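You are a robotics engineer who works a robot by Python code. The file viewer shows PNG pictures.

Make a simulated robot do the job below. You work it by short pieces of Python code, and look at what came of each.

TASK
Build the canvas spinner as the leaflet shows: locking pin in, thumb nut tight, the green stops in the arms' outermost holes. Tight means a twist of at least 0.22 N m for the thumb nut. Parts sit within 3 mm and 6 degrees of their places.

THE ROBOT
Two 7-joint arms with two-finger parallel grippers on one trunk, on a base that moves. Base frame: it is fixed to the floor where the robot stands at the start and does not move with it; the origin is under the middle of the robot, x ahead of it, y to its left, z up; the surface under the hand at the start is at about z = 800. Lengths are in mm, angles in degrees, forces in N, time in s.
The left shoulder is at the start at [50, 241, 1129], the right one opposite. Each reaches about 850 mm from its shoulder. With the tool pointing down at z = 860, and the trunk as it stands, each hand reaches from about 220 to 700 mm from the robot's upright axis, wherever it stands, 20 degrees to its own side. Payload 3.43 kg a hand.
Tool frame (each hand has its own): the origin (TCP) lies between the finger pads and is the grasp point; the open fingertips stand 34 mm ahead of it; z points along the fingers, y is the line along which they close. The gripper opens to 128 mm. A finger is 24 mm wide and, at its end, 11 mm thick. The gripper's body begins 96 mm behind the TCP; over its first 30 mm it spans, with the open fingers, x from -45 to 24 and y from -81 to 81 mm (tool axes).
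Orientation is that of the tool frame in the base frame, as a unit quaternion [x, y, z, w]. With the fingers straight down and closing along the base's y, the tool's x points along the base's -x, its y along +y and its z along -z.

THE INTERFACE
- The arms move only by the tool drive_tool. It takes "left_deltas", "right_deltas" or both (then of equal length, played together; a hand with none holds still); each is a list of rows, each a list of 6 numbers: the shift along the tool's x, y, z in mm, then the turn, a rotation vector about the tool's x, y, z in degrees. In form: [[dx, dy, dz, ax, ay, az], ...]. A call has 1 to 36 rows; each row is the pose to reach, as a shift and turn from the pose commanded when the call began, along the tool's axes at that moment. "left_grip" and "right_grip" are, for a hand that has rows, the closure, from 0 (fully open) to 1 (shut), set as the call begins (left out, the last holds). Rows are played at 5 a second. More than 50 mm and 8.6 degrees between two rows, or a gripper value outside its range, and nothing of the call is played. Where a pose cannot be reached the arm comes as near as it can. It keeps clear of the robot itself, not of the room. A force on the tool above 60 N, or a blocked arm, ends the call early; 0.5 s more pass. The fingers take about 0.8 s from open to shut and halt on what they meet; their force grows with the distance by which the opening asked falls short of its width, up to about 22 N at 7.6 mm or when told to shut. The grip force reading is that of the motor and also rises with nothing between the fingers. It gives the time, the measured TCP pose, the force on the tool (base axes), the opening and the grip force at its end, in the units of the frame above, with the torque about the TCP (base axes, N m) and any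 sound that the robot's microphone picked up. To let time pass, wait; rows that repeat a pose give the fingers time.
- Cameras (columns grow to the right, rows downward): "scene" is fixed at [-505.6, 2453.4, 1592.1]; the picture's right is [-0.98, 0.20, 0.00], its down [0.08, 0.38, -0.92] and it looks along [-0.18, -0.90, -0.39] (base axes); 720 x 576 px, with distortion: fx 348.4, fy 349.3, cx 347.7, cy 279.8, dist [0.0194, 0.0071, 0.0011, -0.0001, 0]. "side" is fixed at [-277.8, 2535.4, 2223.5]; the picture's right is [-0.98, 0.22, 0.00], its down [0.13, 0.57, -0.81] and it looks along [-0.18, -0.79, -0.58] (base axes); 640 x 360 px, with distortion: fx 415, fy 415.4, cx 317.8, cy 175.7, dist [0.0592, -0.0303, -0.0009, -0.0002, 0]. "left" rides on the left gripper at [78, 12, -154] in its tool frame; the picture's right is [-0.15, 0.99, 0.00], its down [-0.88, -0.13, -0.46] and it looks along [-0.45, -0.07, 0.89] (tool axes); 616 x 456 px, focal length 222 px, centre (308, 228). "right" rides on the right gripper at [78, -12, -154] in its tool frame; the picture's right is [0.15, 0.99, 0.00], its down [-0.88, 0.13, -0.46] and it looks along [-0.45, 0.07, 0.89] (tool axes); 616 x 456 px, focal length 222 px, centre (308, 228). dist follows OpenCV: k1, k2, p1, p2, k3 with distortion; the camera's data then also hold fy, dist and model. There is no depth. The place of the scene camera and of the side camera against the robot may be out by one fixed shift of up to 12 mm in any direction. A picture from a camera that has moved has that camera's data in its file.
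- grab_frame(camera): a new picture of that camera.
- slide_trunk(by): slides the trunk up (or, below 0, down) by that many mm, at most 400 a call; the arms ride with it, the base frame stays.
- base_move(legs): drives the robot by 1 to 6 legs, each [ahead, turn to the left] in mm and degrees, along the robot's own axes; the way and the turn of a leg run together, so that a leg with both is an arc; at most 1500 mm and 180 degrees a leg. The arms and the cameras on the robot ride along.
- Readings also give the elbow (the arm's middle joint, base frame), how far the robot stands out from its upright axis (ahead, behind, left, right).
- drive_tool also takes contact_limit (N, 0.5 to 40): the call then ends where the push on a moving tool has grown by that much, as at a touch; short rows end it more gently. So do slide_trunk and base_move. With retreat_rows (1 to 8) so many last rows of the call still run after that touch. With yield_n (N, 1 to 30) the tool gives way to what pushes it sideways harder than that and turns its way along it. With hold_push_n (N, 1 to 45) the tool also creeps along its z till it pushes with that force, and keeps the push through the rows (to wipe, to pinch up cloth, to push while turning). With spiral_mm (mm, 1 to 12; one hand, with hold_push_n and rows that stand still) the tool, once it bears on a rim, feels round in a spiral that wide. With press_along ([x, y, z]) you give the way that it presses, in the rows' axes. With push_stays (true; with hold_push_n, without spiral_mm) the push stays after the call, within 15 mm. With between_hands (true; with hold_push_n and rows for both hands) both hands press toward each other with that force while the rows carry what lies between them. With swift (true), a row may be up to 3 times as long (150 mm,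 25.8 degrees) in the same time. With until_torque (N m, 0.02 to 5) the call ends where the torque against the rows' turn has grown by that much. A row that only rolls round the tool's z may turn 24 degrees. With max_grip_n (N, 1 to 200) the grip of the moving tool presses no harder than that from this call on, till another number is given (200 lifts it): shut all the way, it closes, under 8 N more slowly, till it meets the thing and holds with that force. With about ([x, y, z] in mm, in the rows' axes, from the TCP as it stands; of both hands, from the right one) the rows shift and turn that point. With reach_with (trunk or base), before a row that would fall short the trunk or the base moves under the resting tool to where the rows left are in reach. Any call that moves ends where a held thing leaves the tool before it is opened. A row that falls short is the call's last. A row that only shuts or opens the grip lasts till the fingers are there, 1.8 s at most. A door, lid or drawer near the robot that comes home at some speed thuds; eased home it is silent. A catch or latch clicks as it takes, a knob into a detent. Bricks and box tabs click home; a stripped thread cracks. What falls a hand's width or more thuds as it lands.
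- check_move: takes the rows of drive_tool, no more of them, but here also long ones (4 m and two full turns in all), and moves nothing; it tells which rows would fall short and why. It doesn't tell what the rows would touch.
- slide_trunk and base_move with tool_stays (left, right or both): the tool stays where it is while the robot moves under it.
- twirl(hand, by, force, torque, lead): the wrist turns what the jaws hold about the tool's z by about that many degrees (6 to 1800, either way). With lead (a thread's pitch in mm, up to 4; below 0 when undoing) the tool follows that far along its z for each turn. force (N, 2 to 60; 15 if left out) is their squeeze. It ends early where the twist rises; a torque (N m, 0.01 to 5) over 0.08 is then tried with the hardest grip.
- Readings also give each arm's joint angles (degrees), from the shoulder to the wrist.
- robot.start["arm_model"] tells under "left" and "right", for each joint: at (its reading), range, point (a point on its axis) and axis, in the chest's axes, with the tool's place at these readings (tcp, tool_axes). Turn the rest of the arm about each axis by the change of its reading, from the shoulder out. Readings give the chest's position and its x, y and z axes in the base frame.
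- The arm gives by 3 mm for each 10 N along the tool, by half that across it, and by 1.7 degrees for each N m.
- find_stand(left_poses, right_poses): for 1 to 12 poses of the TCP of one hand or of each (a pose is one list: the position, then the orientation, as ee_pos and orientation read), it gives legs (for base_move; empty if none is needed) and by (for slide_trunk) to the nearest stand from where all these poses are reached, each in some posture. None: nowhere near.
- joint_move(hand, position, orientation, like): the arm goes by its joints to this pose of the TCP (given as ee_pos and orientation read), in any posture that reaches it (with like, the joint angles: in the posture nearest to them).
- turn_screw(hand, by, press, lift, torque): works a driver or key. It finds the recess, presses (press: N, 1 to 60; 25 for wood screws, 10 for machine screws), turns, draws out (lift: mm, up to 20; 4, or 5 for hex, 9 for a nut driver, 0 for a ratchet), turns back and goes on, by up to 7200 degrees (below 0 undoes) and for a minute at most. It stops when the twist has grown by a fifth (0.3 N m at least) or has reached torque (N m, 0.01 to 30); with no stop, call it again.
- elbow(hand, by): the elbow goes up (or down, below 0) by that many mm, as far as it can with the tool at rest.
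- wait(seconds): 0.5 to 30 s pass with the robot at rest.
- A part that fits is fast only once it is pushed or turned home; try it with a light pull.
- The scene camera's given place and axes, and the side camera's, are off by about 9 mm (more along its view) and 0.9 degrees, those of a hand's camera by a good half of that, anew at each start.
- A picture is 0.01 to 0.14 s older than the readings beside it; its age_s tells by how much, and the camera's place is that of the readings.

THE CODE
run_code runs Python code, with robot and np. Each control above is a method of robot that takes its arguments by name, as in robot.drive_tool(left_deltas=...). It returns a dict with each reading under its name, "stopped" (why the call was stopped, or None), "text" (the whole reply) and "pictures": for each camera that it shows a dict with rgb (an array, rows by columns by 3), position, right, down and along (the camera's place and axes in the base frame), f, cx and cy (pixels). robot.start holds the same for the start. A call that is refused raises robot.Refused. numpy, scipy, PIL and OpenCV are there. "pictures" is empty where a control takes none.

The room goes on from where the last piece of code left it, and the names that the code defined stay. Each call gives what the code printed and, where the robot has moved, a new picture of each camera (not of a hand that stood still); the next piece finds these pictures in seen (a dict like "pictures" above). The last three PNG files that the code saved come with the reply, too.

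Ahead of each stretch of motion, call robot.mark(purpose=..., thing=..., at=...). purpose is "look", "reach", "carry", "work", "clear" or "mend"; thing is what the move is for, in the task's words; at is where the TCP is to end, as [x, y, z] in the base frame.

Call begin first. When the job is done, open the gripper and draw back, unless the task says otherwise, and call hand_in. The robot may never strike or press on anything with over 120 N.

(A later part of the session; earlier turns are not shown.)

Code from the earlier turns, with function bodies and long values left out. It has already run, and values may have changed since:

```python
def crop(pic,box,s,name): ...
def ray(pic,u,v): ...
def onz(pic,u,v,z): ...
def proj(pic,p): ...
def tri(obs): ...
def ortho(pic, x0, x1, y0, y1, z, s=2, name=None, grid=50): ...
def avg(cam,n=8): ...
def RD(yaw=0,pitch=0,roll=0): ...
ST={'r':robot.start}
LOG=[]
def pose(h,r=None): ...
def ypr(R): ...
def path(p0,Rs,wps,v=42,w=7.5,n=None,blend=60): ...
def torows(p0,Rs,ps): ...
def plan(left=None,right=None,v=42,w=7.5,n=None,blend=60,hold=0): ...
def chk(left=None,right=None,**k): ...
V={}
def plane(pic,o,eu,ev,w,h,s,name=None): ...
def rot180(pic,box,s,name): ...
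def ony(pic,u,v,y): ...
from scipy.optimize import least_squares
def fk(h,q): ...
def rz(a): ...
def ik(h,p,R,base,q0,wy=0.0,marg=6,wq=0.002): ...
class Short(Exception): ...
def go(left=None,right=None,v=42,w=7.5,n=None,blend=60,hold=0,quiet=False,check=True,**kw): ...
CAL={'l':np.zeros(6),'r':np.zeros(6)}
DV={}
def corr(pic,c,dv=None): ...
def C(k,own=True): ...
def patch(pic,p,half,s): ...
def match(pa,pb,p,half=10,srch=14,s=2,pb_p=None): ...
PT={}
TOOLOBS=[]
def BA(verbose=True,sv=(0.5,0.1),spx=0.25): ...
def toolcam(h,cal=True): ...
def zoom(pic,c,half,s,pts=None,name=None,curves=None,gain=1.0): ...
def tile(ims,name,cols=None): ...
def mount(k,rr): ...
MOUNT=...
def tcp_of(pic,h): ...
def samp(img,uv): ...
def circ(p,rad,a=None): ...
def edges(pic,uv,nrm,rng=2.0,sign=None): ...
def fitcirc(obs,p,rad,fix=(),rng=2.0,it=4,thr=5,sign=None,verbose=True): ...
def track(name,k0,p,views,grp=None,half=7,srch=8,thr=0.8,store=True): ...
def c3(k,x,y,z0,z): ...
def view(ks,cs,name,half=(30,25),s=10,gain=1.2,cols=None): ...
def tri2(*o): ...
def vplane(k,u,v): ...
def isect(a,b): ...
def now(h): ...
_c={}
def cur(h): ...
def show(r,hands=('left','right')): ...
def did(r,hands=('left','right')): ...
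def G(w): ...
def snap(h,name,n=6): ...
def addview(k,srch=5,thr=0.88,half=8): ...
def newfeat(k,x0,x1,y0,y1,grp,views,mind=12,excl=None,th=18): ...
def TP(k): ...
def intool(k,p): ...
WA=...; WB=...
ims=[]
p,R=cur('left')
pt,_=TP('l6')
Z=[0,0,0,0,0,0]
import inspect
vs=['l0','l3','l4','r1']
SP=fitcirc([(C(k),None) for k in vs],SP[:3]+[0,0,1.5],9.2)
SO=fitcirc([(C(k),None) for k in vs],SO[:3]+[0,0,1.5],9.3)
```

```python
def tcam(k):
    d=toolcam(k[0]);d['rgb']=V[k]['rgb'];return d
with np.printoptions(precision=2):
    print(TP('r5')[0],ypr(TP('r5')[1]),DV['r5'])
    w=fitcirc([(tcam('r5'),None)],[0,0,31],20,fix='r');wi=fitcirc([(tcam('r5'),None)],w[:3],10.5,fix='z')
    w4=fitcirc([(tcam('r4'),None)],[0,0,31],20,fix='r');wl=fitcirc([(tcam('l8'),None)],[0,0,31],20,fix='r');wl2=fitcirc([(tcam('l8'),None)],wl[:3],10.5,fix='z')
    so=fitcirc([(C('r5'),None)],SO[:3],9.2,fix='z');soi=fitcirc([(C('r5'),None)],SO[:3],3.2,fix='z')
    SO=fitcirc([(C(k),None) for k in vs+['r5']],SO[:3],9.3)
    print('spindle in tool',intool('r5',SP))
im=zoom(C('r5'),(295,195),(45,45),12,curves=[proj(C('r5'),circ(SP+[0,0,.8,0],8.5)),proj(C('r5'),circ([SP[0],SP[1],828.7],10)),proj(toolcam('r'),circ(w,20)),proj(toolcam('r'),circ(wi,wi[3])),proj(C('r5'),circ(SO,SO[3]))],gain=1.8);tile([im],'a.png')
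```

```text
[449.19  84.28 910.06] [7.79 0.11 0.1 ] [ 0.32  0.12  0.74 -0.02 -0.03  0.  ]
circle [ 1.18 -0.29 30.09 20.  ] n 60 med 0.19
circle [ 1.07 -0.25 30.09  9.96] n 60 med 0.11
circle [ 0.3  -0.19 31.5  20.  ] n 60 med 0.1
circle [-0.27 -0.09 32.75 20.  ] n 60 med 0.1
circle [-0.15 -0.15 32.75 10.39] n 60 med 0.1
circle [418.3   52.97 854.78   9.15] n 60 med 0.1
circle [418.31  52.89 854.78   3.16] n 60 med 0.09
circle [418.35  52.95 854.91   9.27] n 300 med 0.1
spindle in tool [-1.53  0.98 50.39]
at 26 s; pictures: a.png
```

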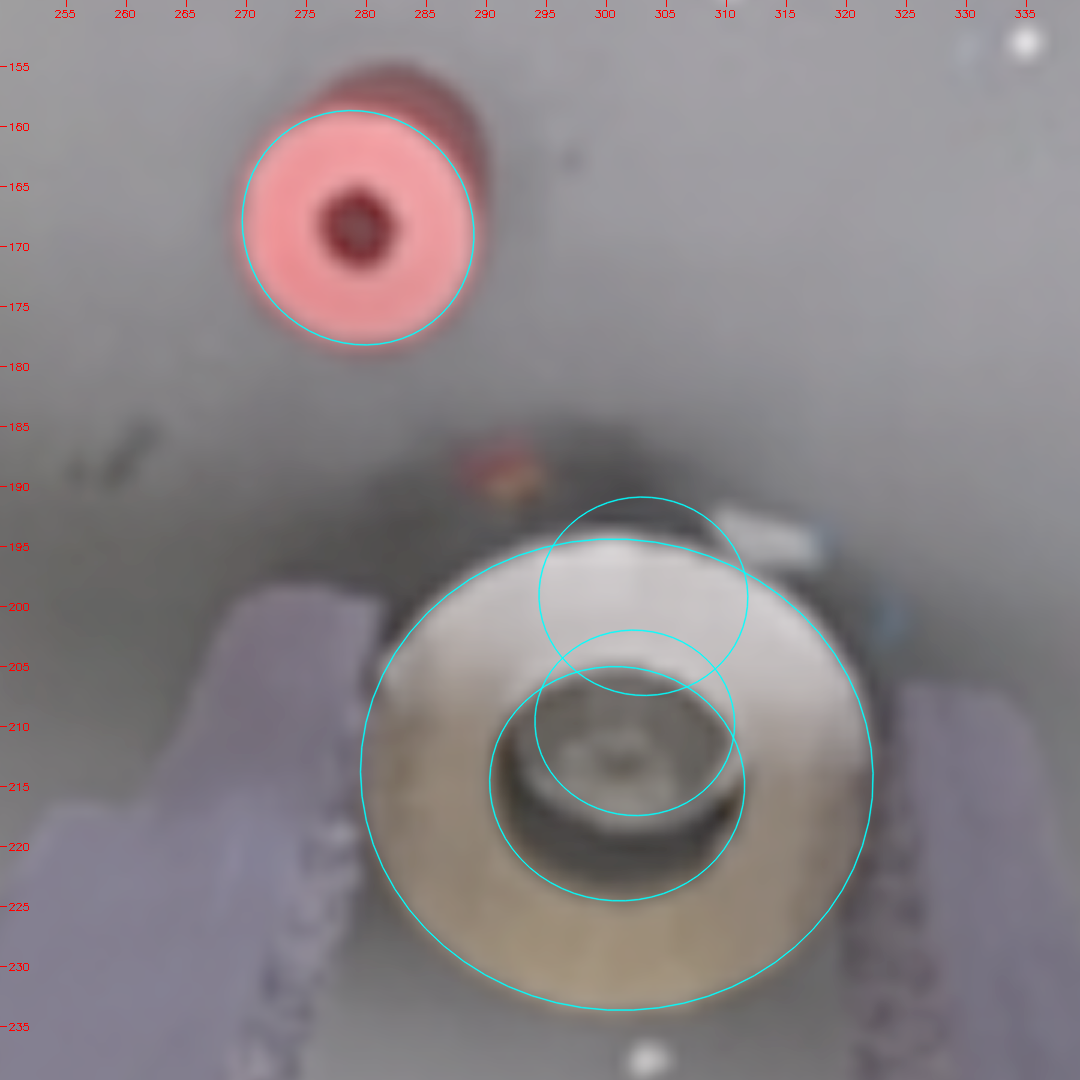

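```python
NV={'l':8,'r':5}
def loc(k):
    ns=[n for n in PT if k in PT[n]['obs']]
    if not ns: DV[k]=np.zeros(6);return 0
    X=np.array([PT[n]['p'] for n in ns]);U=np.array([PT[n]['obs'][k] for n in ns])
    def f(d):
        e=(proj(corr(V[k],CAL[k[0]],d),X)-U)/0.25;nn=np.linalg.norm(e,axis=1,keepdims=True)+1e-9
        return np.r_[(e*np.sqrt(4*np.log1p(nn**2/4))/nn).ravel(),d/np.array([.6,.6,.6,.15,.15,.15])]
    d=least_squares(lambda d:np.r_[((proj(corr(V[k],CAL[k[0]],d),X)-U)/1.0).ravel(),d/np.array([.6,.6,.6,.15,.15,.15])],np.zeros(6),loss='soft_l1').x
    DV[k]=least_squares(f,d).x
    e=np.linalg.norm(proj(C(k),X)-U,axis=1)
    for n,ee in zip(ns,e):
        if ee>1.0: del PT[n]['obs'][k]
    return len(ns),round(float(np.median(e)),2)
def look(h,n=6):
    c=h[0];NV[c]+=1;k=c+str(NV[c]);snap(c,k,n);addview(k);info=loc(k)
    hh={'l':'left','r':'right'}[c];_c[(hh,len(LOG))]=TP(k)
    with np.printoptions(precision=2): print('  view',k,info,'TCP',TP(k)[0],ypr(TP(k)[1]))
    return k
def at(target,tp,R):
    """TCP position that puts tool point tp on the world point target"""
    return np.array(target[:3],float)-R@np.array(tp[:3],float)
_c[('right',len(LOG))]=TP('r5')
wt=np.array([0.5,-0.2,34])
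print(at([SP[0],SP[1],863.5],wt,RD(8)))
r=go(right=[(at([SP[0],SP[1],864],wt,RD(8)),RD(8))],n=3)
k=look('r');print(intool(k,SP))
```

```text
[451.1  85.8 897.5]
t 26.6 stopped: None
  right [451.48  85.61 895.9 ] ypr [ 8.39 -0.09  0.12] (read [452.5, 85.6, 896.7] ) F [0.5, -0.8, 0.4] T [0.0, 0.02, 0.01] open 38.9 gf 21.8
     q [  88.   30.  -87.  111.  -90.   92. -106.] elbow [388.5, -208.1, 1120.2]
  chest [59.8, 165.6, 1125.4]
  view r6 (35, 0.14) TCP [452.28  85.35 897.01] [ 8.32 -0.01  0.02]
[ 1.6  0.4 37.3]
at 27 s; pictures: scene, right, side
```

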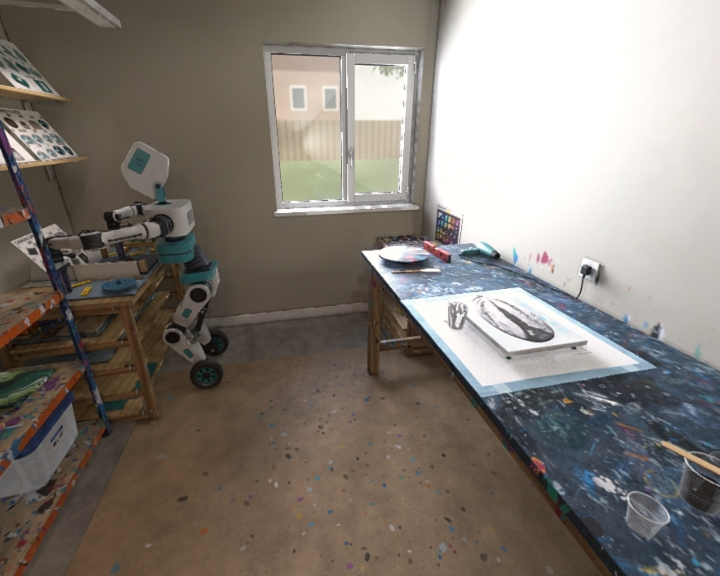

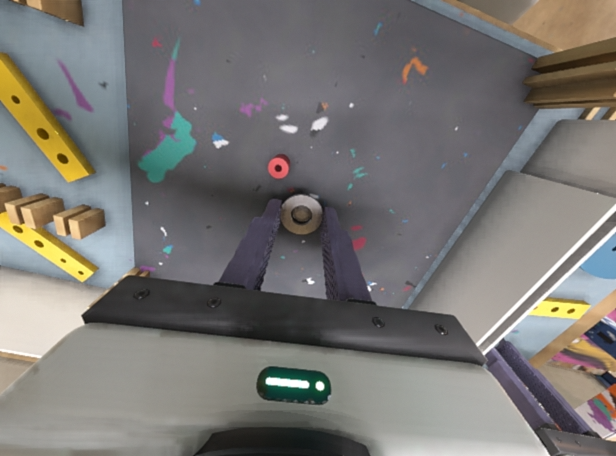

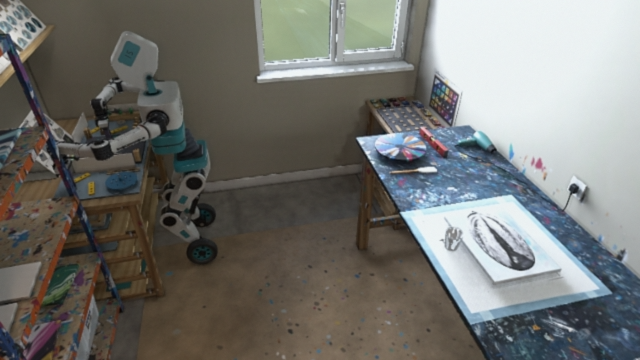

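```python
R8=RD(8.2)
r=go(right=[(at([SP[0],SP[1],861.5],wt,R8),R8),(at([SP[0],SP[1],829.0],wt,R8),R8)],v=5,blend=0,contact_limit=6)
k=look('r');print(intool(k,SP))
tile([zoom(V[k],(303,215),(55,45),10,gain=1.4)],'a.png')
```

```text
t 28.8 stopped: None
  right [450.75  86.27 864.17] ypr [8.36 0.04 0.1 ] (read [450.4, 87.2, 863.7] ) F [-0.2, -1.3, 5.1] T [-0.08, 0.0, -0.01] open 38.9 gf 22.5
     q [  85.   30.  -90.  111.  -94.   90. -106.] elbow [388.5, -208.9, 1102.3]
  chest [59.5, 165.6, 1125.5]
  view r7 (31, 0.18) TCP [450.8   85.82 863.99] [ 8.28  0.03 -0.  ]
[ 0.2 -0.2  4.3]
at 29 s; pictures: scene, right, side, a.png
```

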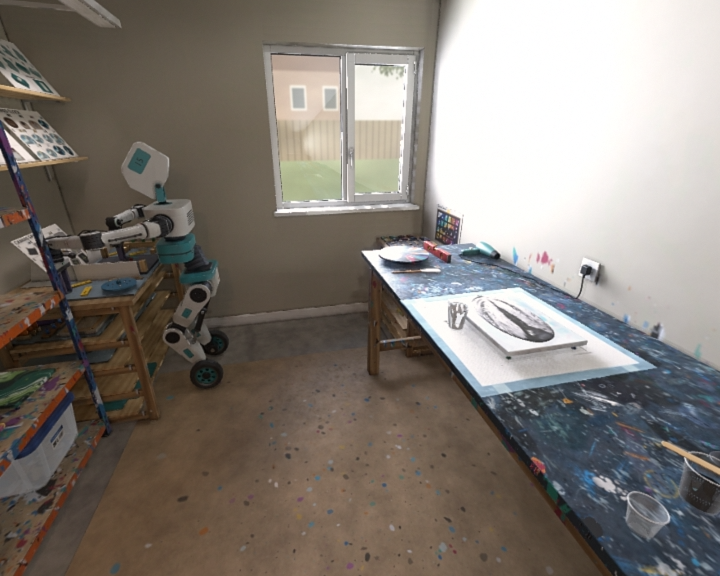

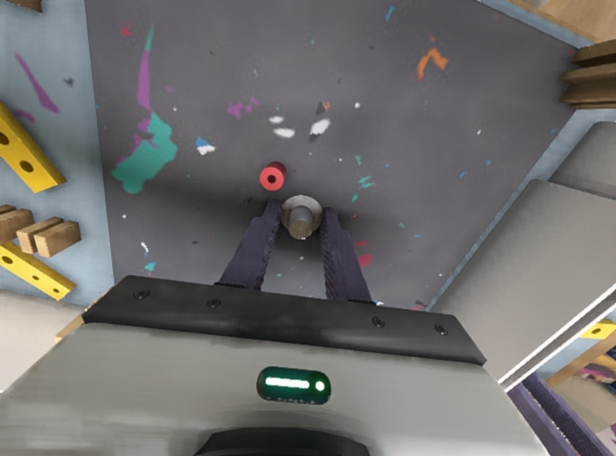

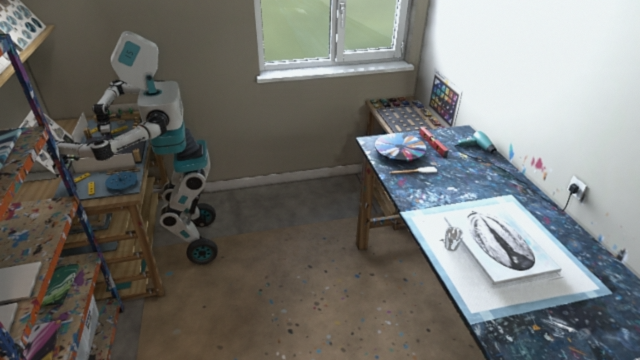

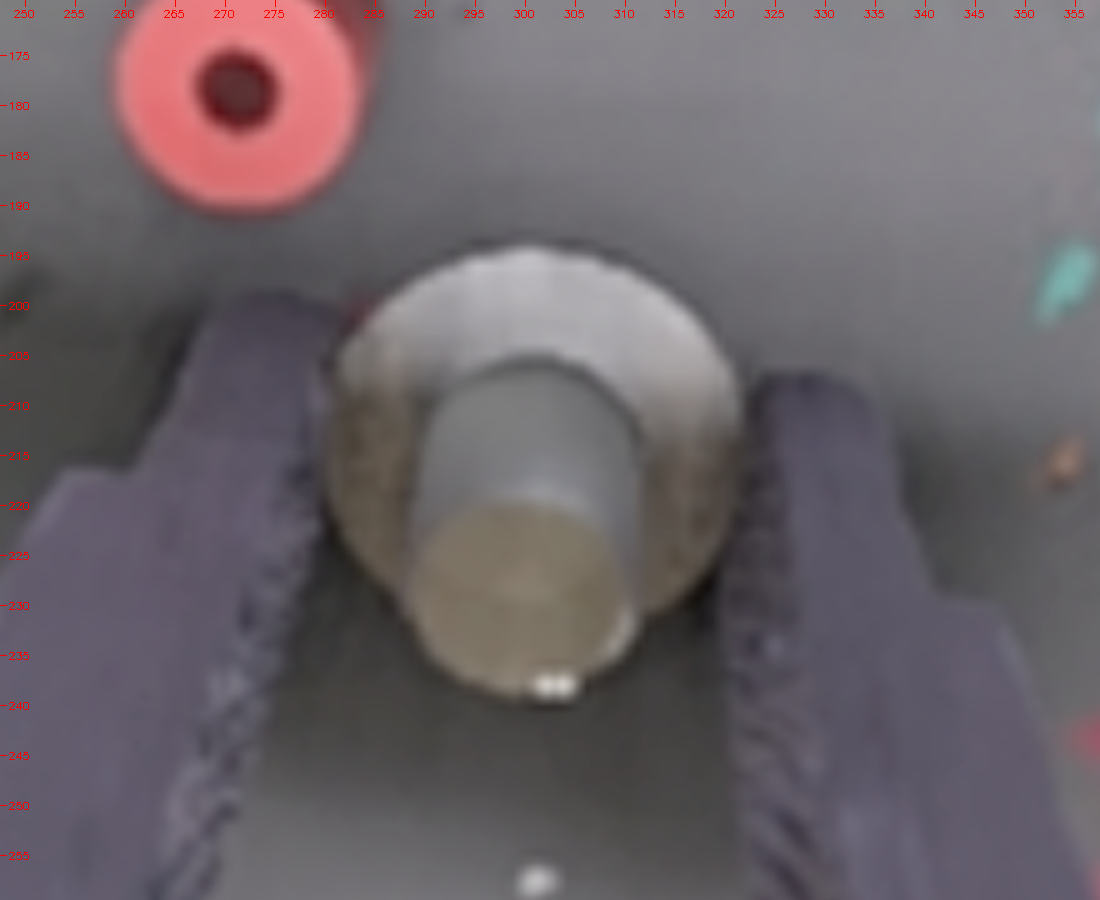

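```python
tile([ortho(C('l1'),510,680,-400,-180,812,4,grid=10)],'a.png')
tile([zoom(V['r5'],(62,230),(62,50),6),zoom(V['l1'],(85,115),(62,50),6),zoom(V['r1'],(100,245),(62,50),6),zoom(V['l3'],(65,268),(62,50),6)],'b.png',2)
```

```text
at 29 s; pictures: a.png, b.png
```

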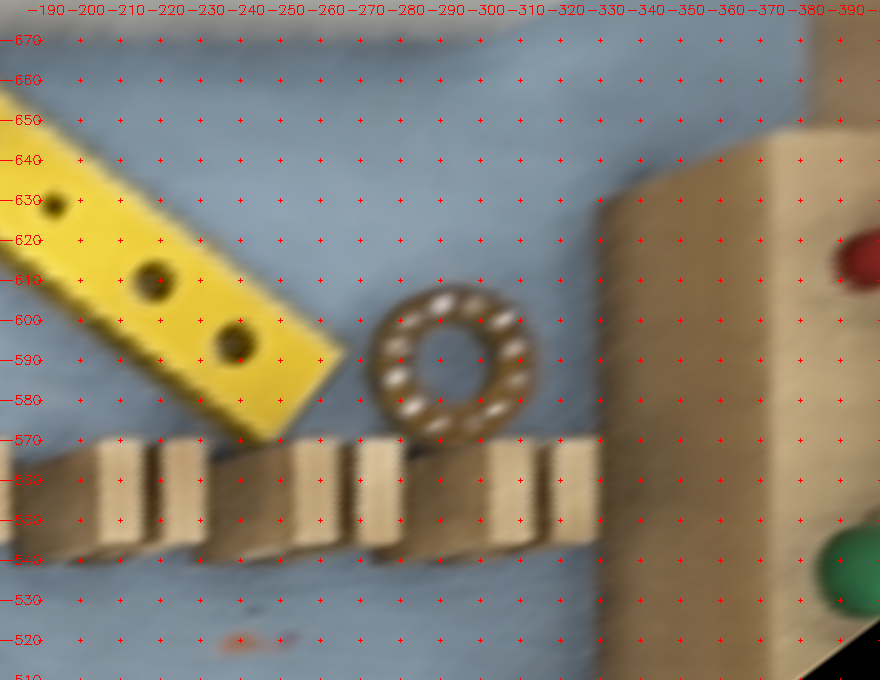

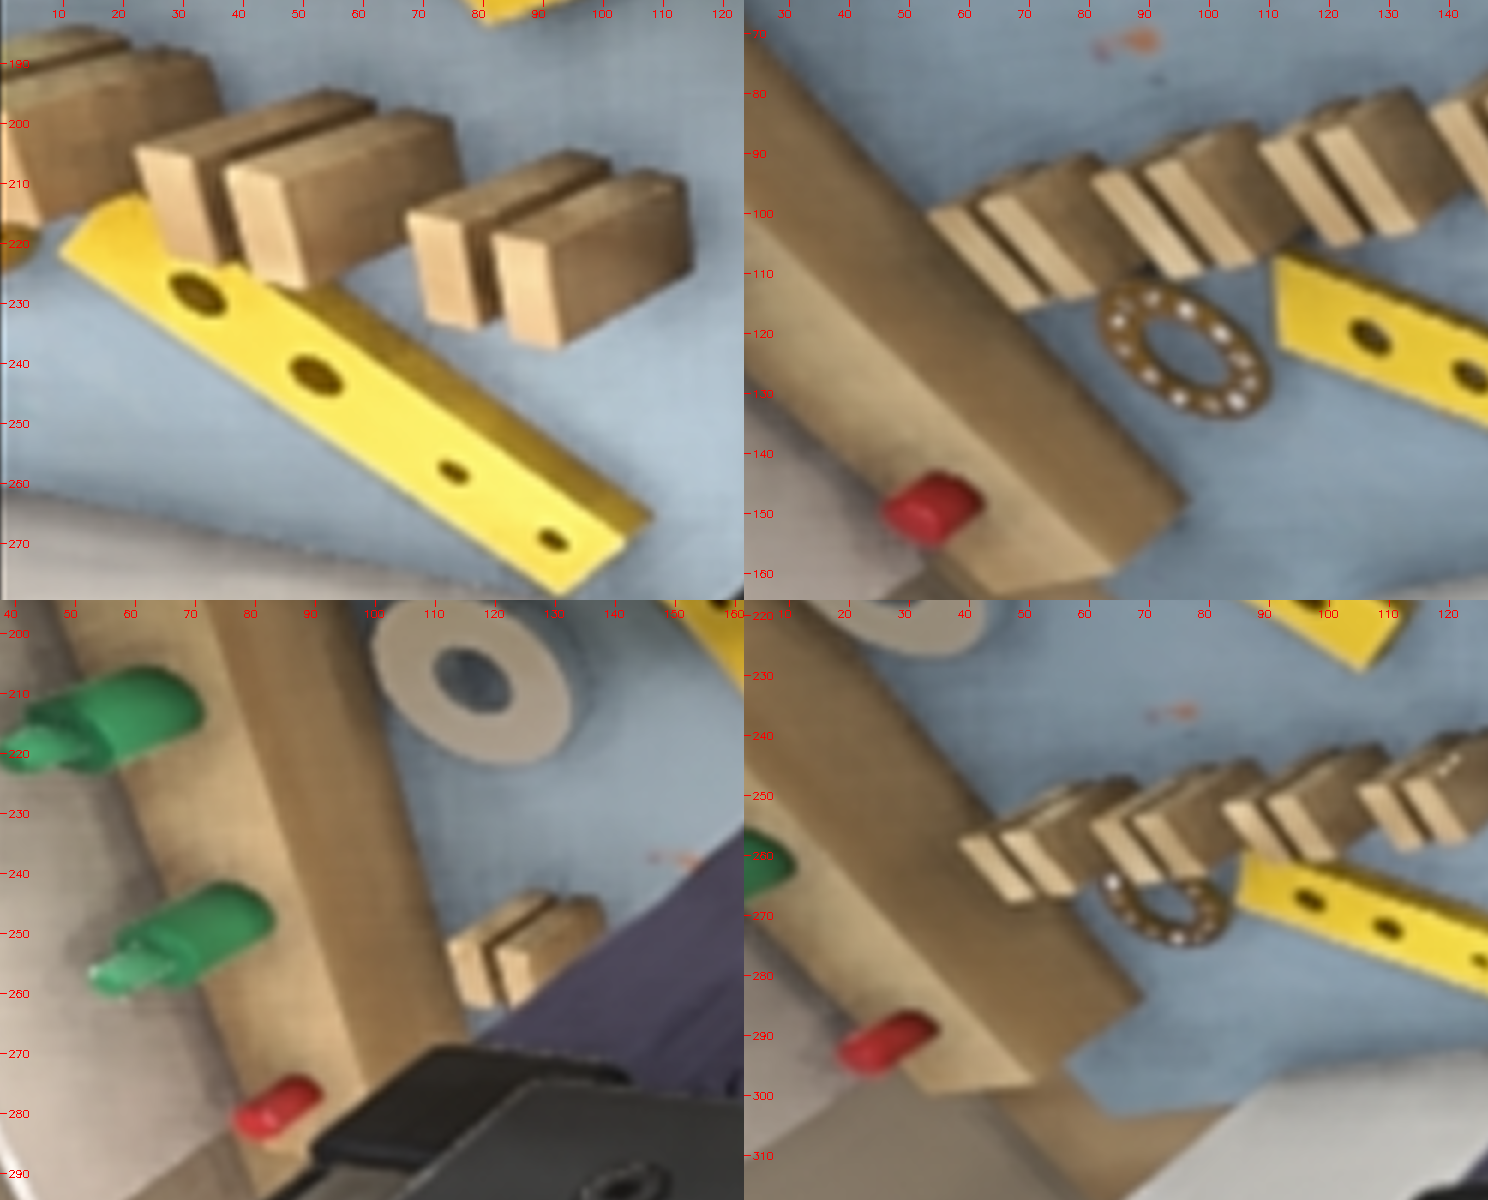

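```python
tc=toolcam('r')
def onx(pic,u,v,x):
    o,d=ray(pic,u,v);return o+d*(x-o[0])/d[0]
for uv in[(268,200),(264,210),(262,217),(254,217),(333,208),(338,220),(340,229),(347,230)]: print(uv,onx(tc,*uv,10),onx(tc,*uv,4))
def go(left=None,right=None,v=42,w=7.5,n=None,blend=60,hold=0,pre=0,quiet=False,check=True,comp=True,**kw):
    ps=plan(left,right,v,w,n,blend,hold);rows={}
    for h,x in ps.items():
        p0,Rs=cur(h)
        Fz=np.array(ST['r'][h+'_ft_force'])
        if comp and np.linalg.norm(Fz)>3.5:
            Ft=Rs.T@Fz;p0=p0-Rs@(Ft*[.15,.15,.3])
        rows[h+'_deltas']=[[0.]*6]*pre+torows(p0,Rs,x)
    if check:
        c=robot.check_move(**rows)
        if 'every row is in reach' not in c['text']: raise Short(c['text'])
    r=robot.drive_tool(**rows,**kw);ST['r']=r;LOG.append(r)
    if not quiet: show(r,list(ps))
    return r
robot.mark(purpose='reach',thing='ball ring of the bearing',at=[588.5,-291,897])
r=go(right=[([451,85.5,925],RD(8)),([570,-245,940],RD(-35)),([588.5,-291,897],RD(-40))],pre=1,right_grip=G(47))
k=look('r')
tile([ortho(C(k),510,680,-400,-180,814,5,grid=10)],'a.png')
```

```text
(268, 200) [ 10.  -32.3  32.7] [  4.  -34.4  48.3]
(264, 210) [ 10.  -31.6   8.7] [  4.  -33.6  22.4]
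(262, 217) [ 10.  -30.6  -5.1] [  4.  -32.6   7.5]
(254, 217) [ 10.  -36.3  -7.1] [  4.  -38.7   5.3]
(333, 208) [10.  29.3 37.5] [ 4.  32.1 53.5]
(338, 220) [10.  31.  10.7] [ 4.  34.  24.5]
(340, 229) [10.  30.6 -6.3] [ 4.  33.5  6.2]
(347, 230) [10.  36.2 -6.2] [ 4.  39.6  6.3]
t 33.1 stopped: None
  right [ 586.96 -291.1   896.53] ypr [-40.1    0.05  -0.18] (read [587.1, -292.2, 897.6] ) F [0.0, -0.3, 0.2] T [0.01, 0.0, 0.01] open 46.8 gf 0.0
     q [  88.   59.  -84.   70.  -92.   93. -129.] elbow [291.3, -329.8, 1119.1]
  chest [59.3, 166.3, 1123.2]
  view r8 (1, 0.03) TCP [ 587.08 -290.58  896.69] [-40.09   0.    -0.09]
at 33 s; pictures: scene, right, side, a.png
```

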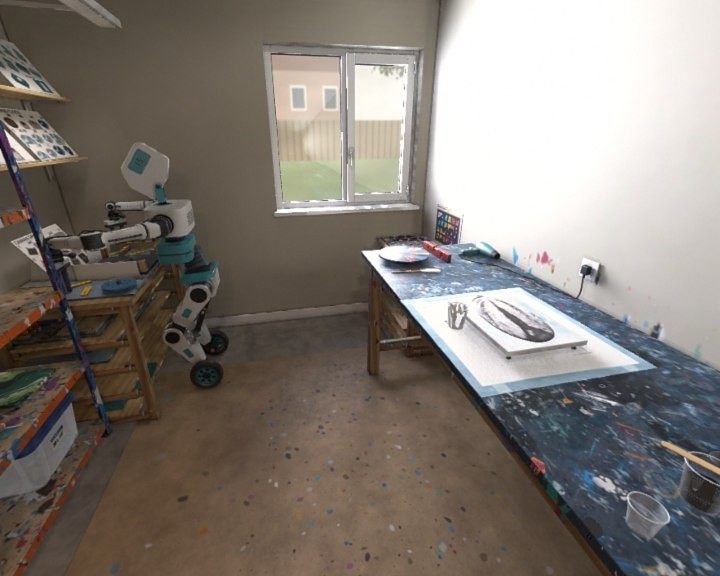

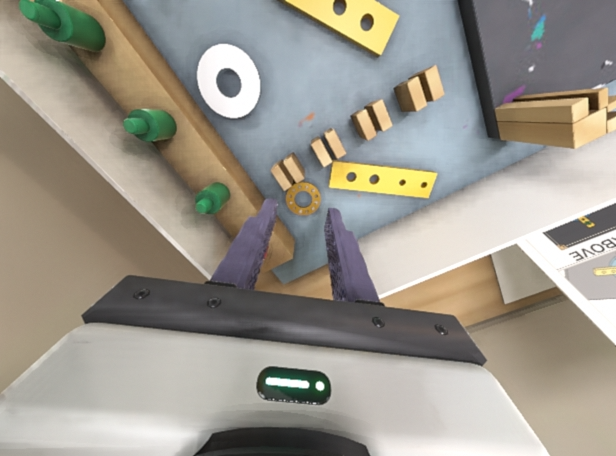

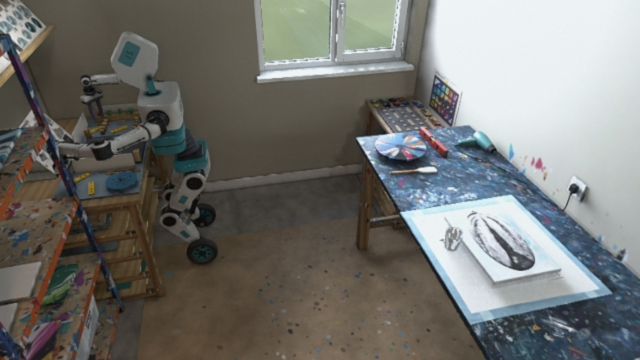

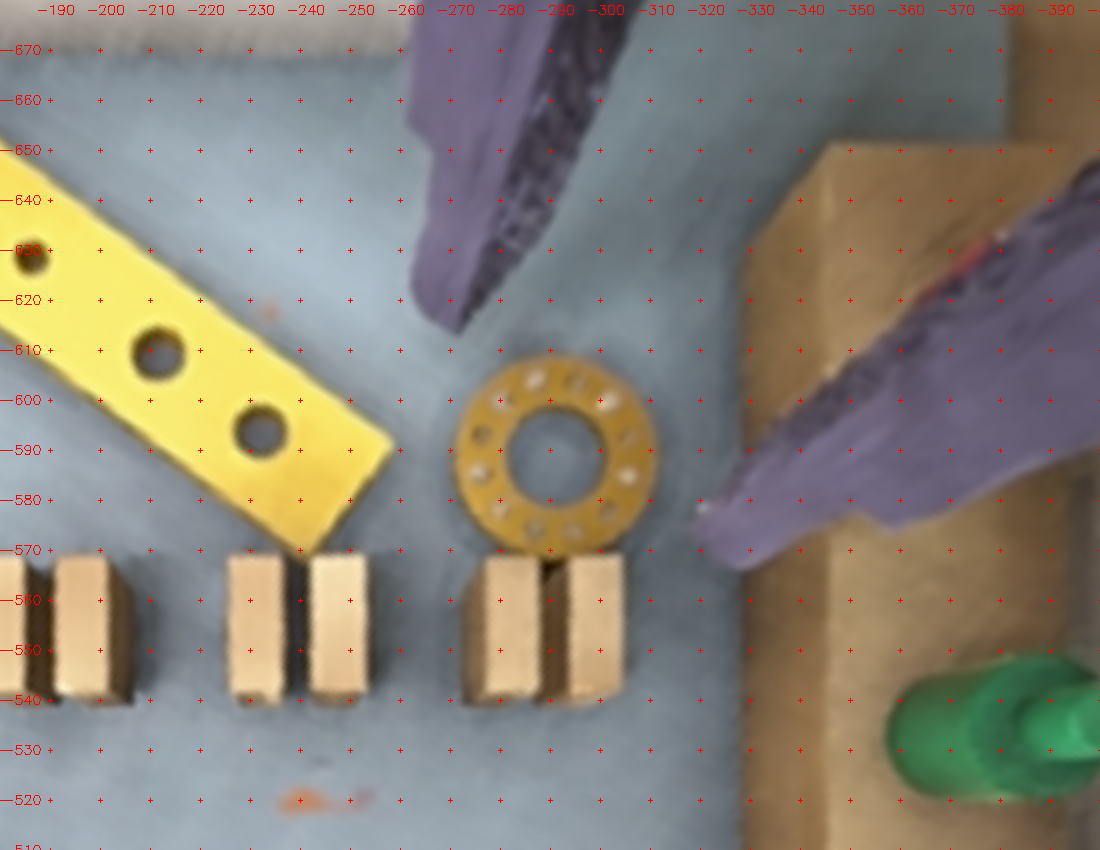

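```python
k='r8'
def opx(k,x,y,z): return proj(C(k),[x,y,z])[0]
rc,e=tri([(C(k),*opx(k,569,-304.7,814)),(C('l1'),*opx('l1',570,-330,812))]);print('rack corner',rc,e)
hc,e=tri([(C(k),*opx(k,651.5,-346,814)),(C('l1'),*opx('l1',647.5,-372,812))]);print('holder corner',hc,e)
ac,e=tri([(C(k),*opx(k,591.5,-259,814)),(C('l1'),*opx('l1',592,-266.5,812))]);print('arm corner',ac,e)
BE=fitcirc([(C(k),np.r_[0:150:6,210:360:6])],[589,-291.3,815],20.3,fix='z');BEi=fitcirc([(C(k),None)],BE[:3],10.3,fix='z')
BE2=fitcirc([(C(k),np.r_[0:150:6,210:360:6]),(C('l1'),np.r_[0:150:6,210:360:6])],BE[:3],20.3)
def rectd(c,u,t,r0,r1,hw,p):
    a=(p-c)@u;b=(p-c)@t
    return np.hypot(max(r0-a,a-r1,0),max(abs(b)-hw,0))
c=BE[:2]
for a in(40,45,50,55,60):
    for off in(0,2,4):
        u=np.array([np.cos(np.radians(a)),np.sin(np.radians(a))]);t=np.array([-u[1],u[0]]);cc=c-off*t
        print(a,off,'rack %.1f arm %.1f holder tip %.1f step %.1f'%(rectd(cc,-u,t,22,33,12,rc[:2]),rectd(cc,u,t,22,33,12,ac[:2]),(cc-33*u-11*t)[1]-hc[1],(cc-39*u-10*t)[1]-hc[1]))
```

```text
rack corner [ 561.9 -295.9  847.4] [0.2, 0.2]
holder corner [ 630.8 -329.5  851.9] [0.1, 0.1]
arm corner [ 589.1 -258.4  822. ] [0.0, 0.0]
circle [ 588.32 -291.11  815.     19.94] n 50 med 0.1
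circle [ 588.47 -291.15  815.     10.32] n 60 med 0.1
circle [ 588.28 -291.11  814.99   19.93] n 100 med 0.12
40 0 rack 1.3 arm 12.5 holder tip 8.8 step 5.7
40 2 rack 3.3 arm 14.5 holder tip 7.3 step 4.2
40 4 rack 5.3 arm 16.5 holder tip 5.7 step 2.6
45 0 rack 3.3 arm 10.6 holder tip 7.3 step 3.8
45 2 rack 5.3 arm 12.6 holder tip 5.9 step 2.4
45 4 rack 7.3 arm 14.6 holder tip 4.5 step 1.0
50 0 rack 5.3 arm 8.4 holder tip 6.1 step 2.1
50 2 rack 7.3 arm 10.4 holder tip 4.8 step 0.8
50 4 rack 9.3 arm 12.4 holder tip 3.5 step -0.4
55 0 rack 7.5 arm 6.1 holder tip 5.1 step 0.8
55 2 rack 9.4 arm 8.1 holder tip 3.9 step -0.4
55 4 rack 11.3 arm 10.1 holder tip 2.8 step -1.5
60 0 rack 9.7 arm 3.7 holder tip 4.4 step -0.3
60 2 rack 11.5 arm 5.7 holder tip 3.4 step -1.3
60 4 rack 13.3 arm 7.7 holder tip 2.4 step -2.3
at 33 s; pictures: none, as the robot has not moved
```

```python
Rb=RD(-44);gp=np.array([588.7,-291.3])
robot.mark(purpose='reach',thing='ball ring of the bearing',at=[*gp,846])
r=go(right=[([*gp,887],Rb),([*gp,855],Rb)],v=5,w=2.5,blend=0,contact_limit=3,right_grip=G(44))
k=look('r')
b=fitcirc([(C(k),np.r_[100:150:6,270:360:6])],BE[:3],19.95,fix='zr');bi=fitcirc([(C(k),None)],BE[:3],10.3,fix='z');print(intool(k,bi))
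tile([zoom(V[k],(303,210),(55,45),10,gain=1.2)],'a.png')
```

```text
t 35.7 stopped: None
  right [ 588.68 -291.4   855.07] ypr [-44.14   0.    -0.18] (read [589.2, -290.8, 854.7] ) F [-0.3, 0.6, -0.4] T [-0.01, 0.02, 0.03] open 44.1 gf 0.1
     q [  84.   58.  -88.   69.  -92.   87. -125.] elbow [290.0, -325.3, 1107.9]
  chest [59.9, 166.2, 1124.6]
  view r9 (1, 0.02) TCP [ 588.39 -291.31  854.98] [-44.1   -0.03  -0.21]
circle [ 588.16 -292.01  815.     19.95] n 24 med 0.12
circle [ 588.15 -291.89  815.     10.3 ] n 60 med 0.1
[-0.3 -0.4 40. ]
at 36 s; pictures: scene, right, side, a.png
```

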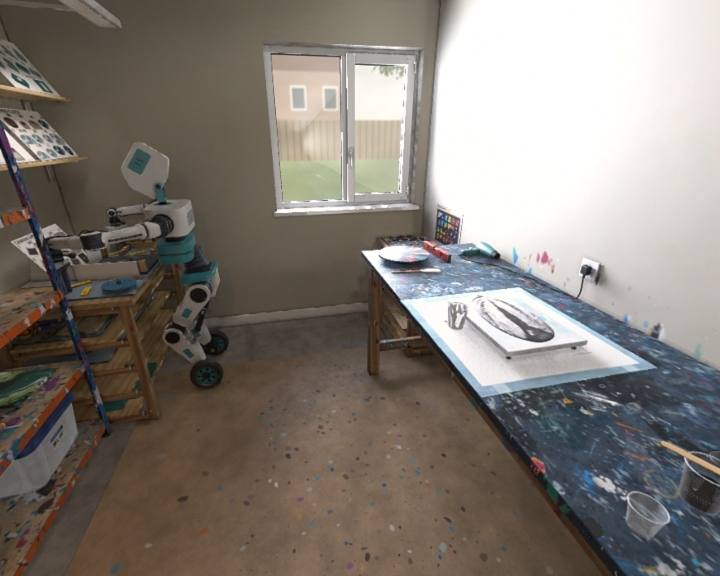

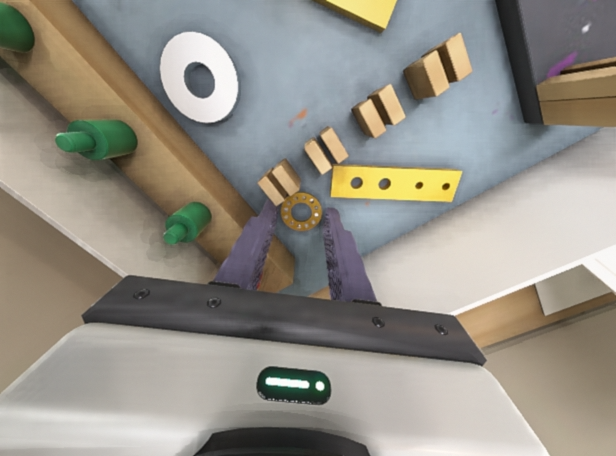

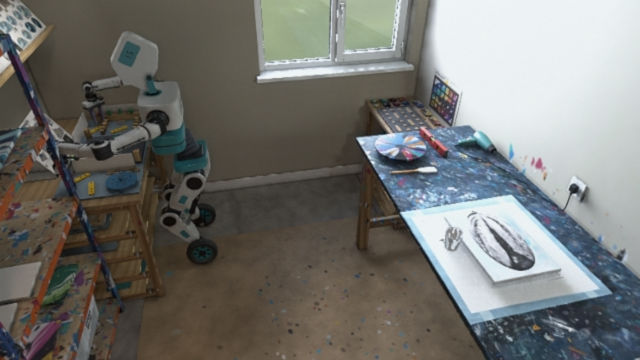

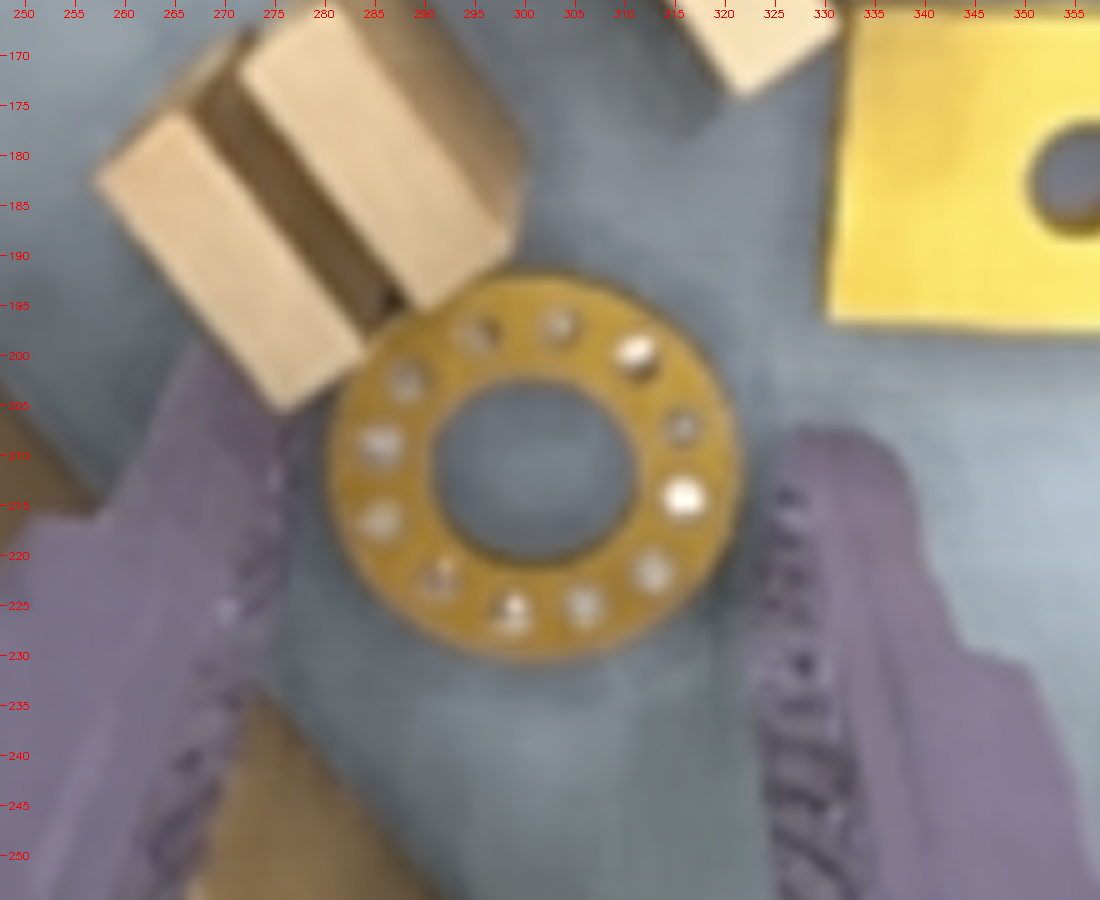

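```python
def grip(h,w,**kw):
    return did(robot.drive_tool(**{h+'_deltas':[Z],h+'_grip':G(w)},**kw),[h])
r=go(right=[([588.4,-291.7,843],Rb)],n=6,contact_limit=2.5)
r=grip('right',28)
k=look('r')
w=fitcirc([(tcam(k),None)],[0,0,31],10.3,fix='z')
assert 37<r['right_opening']<41
robot.mark(purpose='carry',thing='ball ring of the bearing',at=[451,85.5,867])
wt=np.array([w[0],w[1],34])
r=go(right=[([590,-290,915],Rb),([470,40,930],RD(5)),(at([SP[0],SP[1],868],wt,RD(8)),RD(8))],blend=50)
k=look('r');print(intool(k,SP))
w=fitcirc([(tcam(k),None)],[0,0,31],19.95,fix='z');wi=fitcirc([(tcam(k),None)],[0,0,31],10.3,fix='z')
tile([zoom(V[k],(303,210),(55,45),10,gain=1.2)],'a.png')
```

```text
t 37.5 stopped: stopped in row 6 (right hand): the force on the tool changed by as much as was asked; the commanded pose now lies on the row's line, as far along as the tool got
  right [ 589.01 -291.47  846.1 ] ypr [-44.07   0.03  -0.22] (read [590.3, -292.3, 846.3] ) F [-0.1, -0.7, 0.3] T [0.03, 0.0, 0.0] open 43.9 gf 0.1
     q [  83.   58.  -88.   68.  -92.   86. -126.] elbow [294.0, -325.4, 1105.3]
   | stopped in row 6 (right hand): the force on the tool changed by as much as was asked; the commanded pose now lies on the row's line, as far along as the tool got
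  chest [59.8, 166.2, 1124.6]
t 38.3 stopped: None
  right [ 589.02 -291.37  846.1 ] ypr [-44.07   0.03  -0.22] (read [590.3, -292.2, 846.3] ) F [0.1, 0.2, 0.2] T [0.01, 0.01, -0.01] open 39.0 gf 22.4
     q [  83.   58.  -88.   68.  -92.   86. -126.] elbow [294.0, -325.4, 1105.3]
  chest [59.9, 166.2, 1124.6]
  view r10 0 TCP [ 589.02 -291.37  846.1 ] [-44.07   0.03  -0.22]
circle [ 1.02 -0.07 31.   10.31] n 60 med 0.1
t 41.5 stopped: None
  right [451.33  85.44 904.42] ypr [8.04 0.34 0.24] (read [451.0, 84.5, 903.6] ) F [0.1, 0.3, -0.7] T [-0.01, -0.01, 0.01] open 39.0 gf 22.4
     q [  90.   30.  -86.  112.  -89.   93. -106.] elbow [389.9, -210.0, 1119.6]
  chest [60.3, 165.5, 1122.5]
  view r11 (36, 0.14) TCP [451.38  85.1  903.74] [8.05 0.36 0.19]
[ 0.9  0.4 44.1]
circle [ 1.08 -0.1  31.   20.19] n 60 med 0.11
circle [ 1.19 -0.15 31.   10.  ] n 60 med 0.11
at 41 s; pictures: scene, right, side, a.png
```

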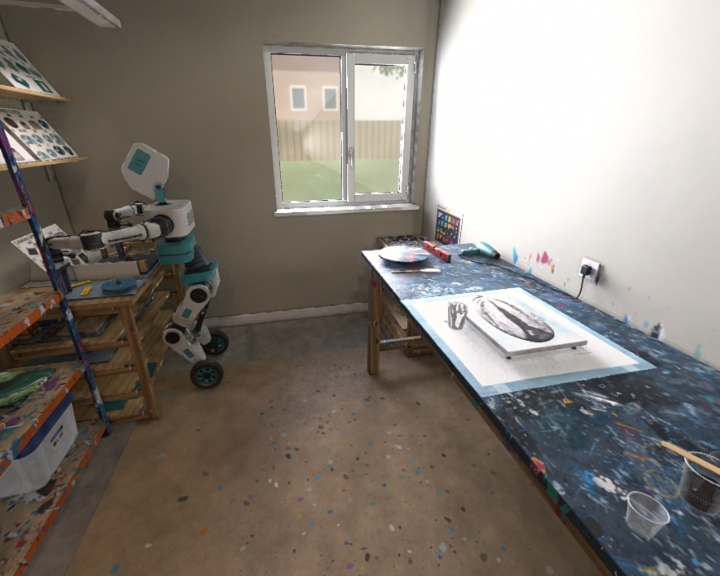

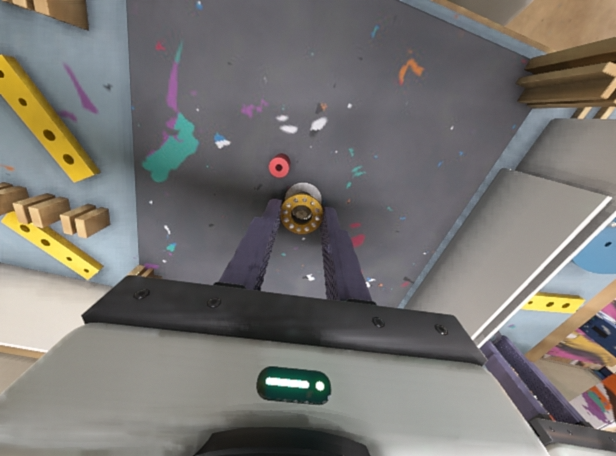

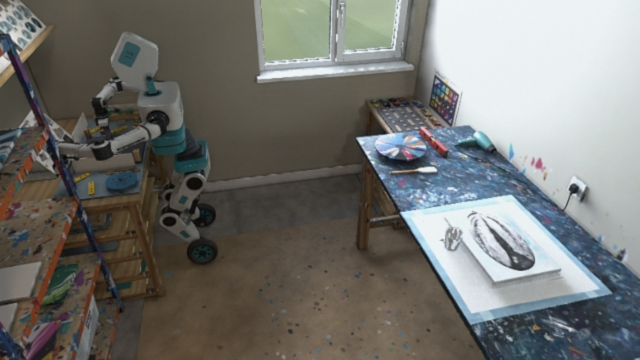

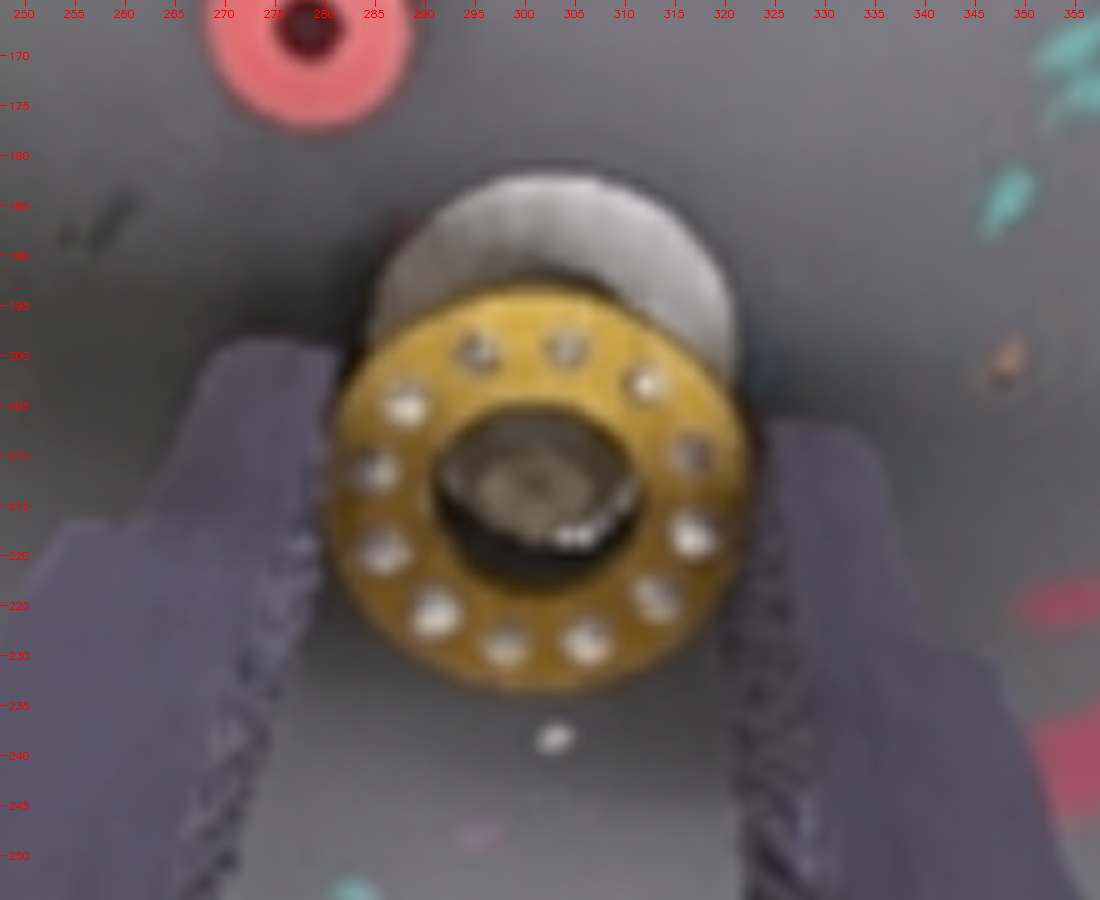

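```python
wt=np.array([1.1,-0.1,34]);R8=RD(8.05,0.2,0.1)
r=go(right=[(at([SP[0],SP[1],863],wt,R8),R8),(at([SP[0],SP[1],832.0],wt,R8),R8)],v=5,blend=0,contact_limit=6)
k=look('r');print(intool(k,SP))
tile([zoom(V[k],(303,215),(55,45),10,gain=1.4)],'a.png')
```

```text
t 43.8 stopped: None
  right [450.82  86.42 867.19] ypr [8.07 0.2  0.05] (read [450.2, 84.7, 868.3] ) F [2.3, -0.7, 4.3] T [0.04, -0.05, 0.0] open 39.0 gf 22.3
     q [  86.   30.  -89.  112.  -94.   90. -106.] elbow [388.3, -210.4, 1102.0]
  chest [60.2, 165.7, 1122.6]
  view r12 (32, 0.16) TCP [451.43  85.83 867.95] [ 8.04  0.22 -0.04]
[ 0.8 -0.2  8.3]
at 44 s; pictures: scene, right, side, a.png
```

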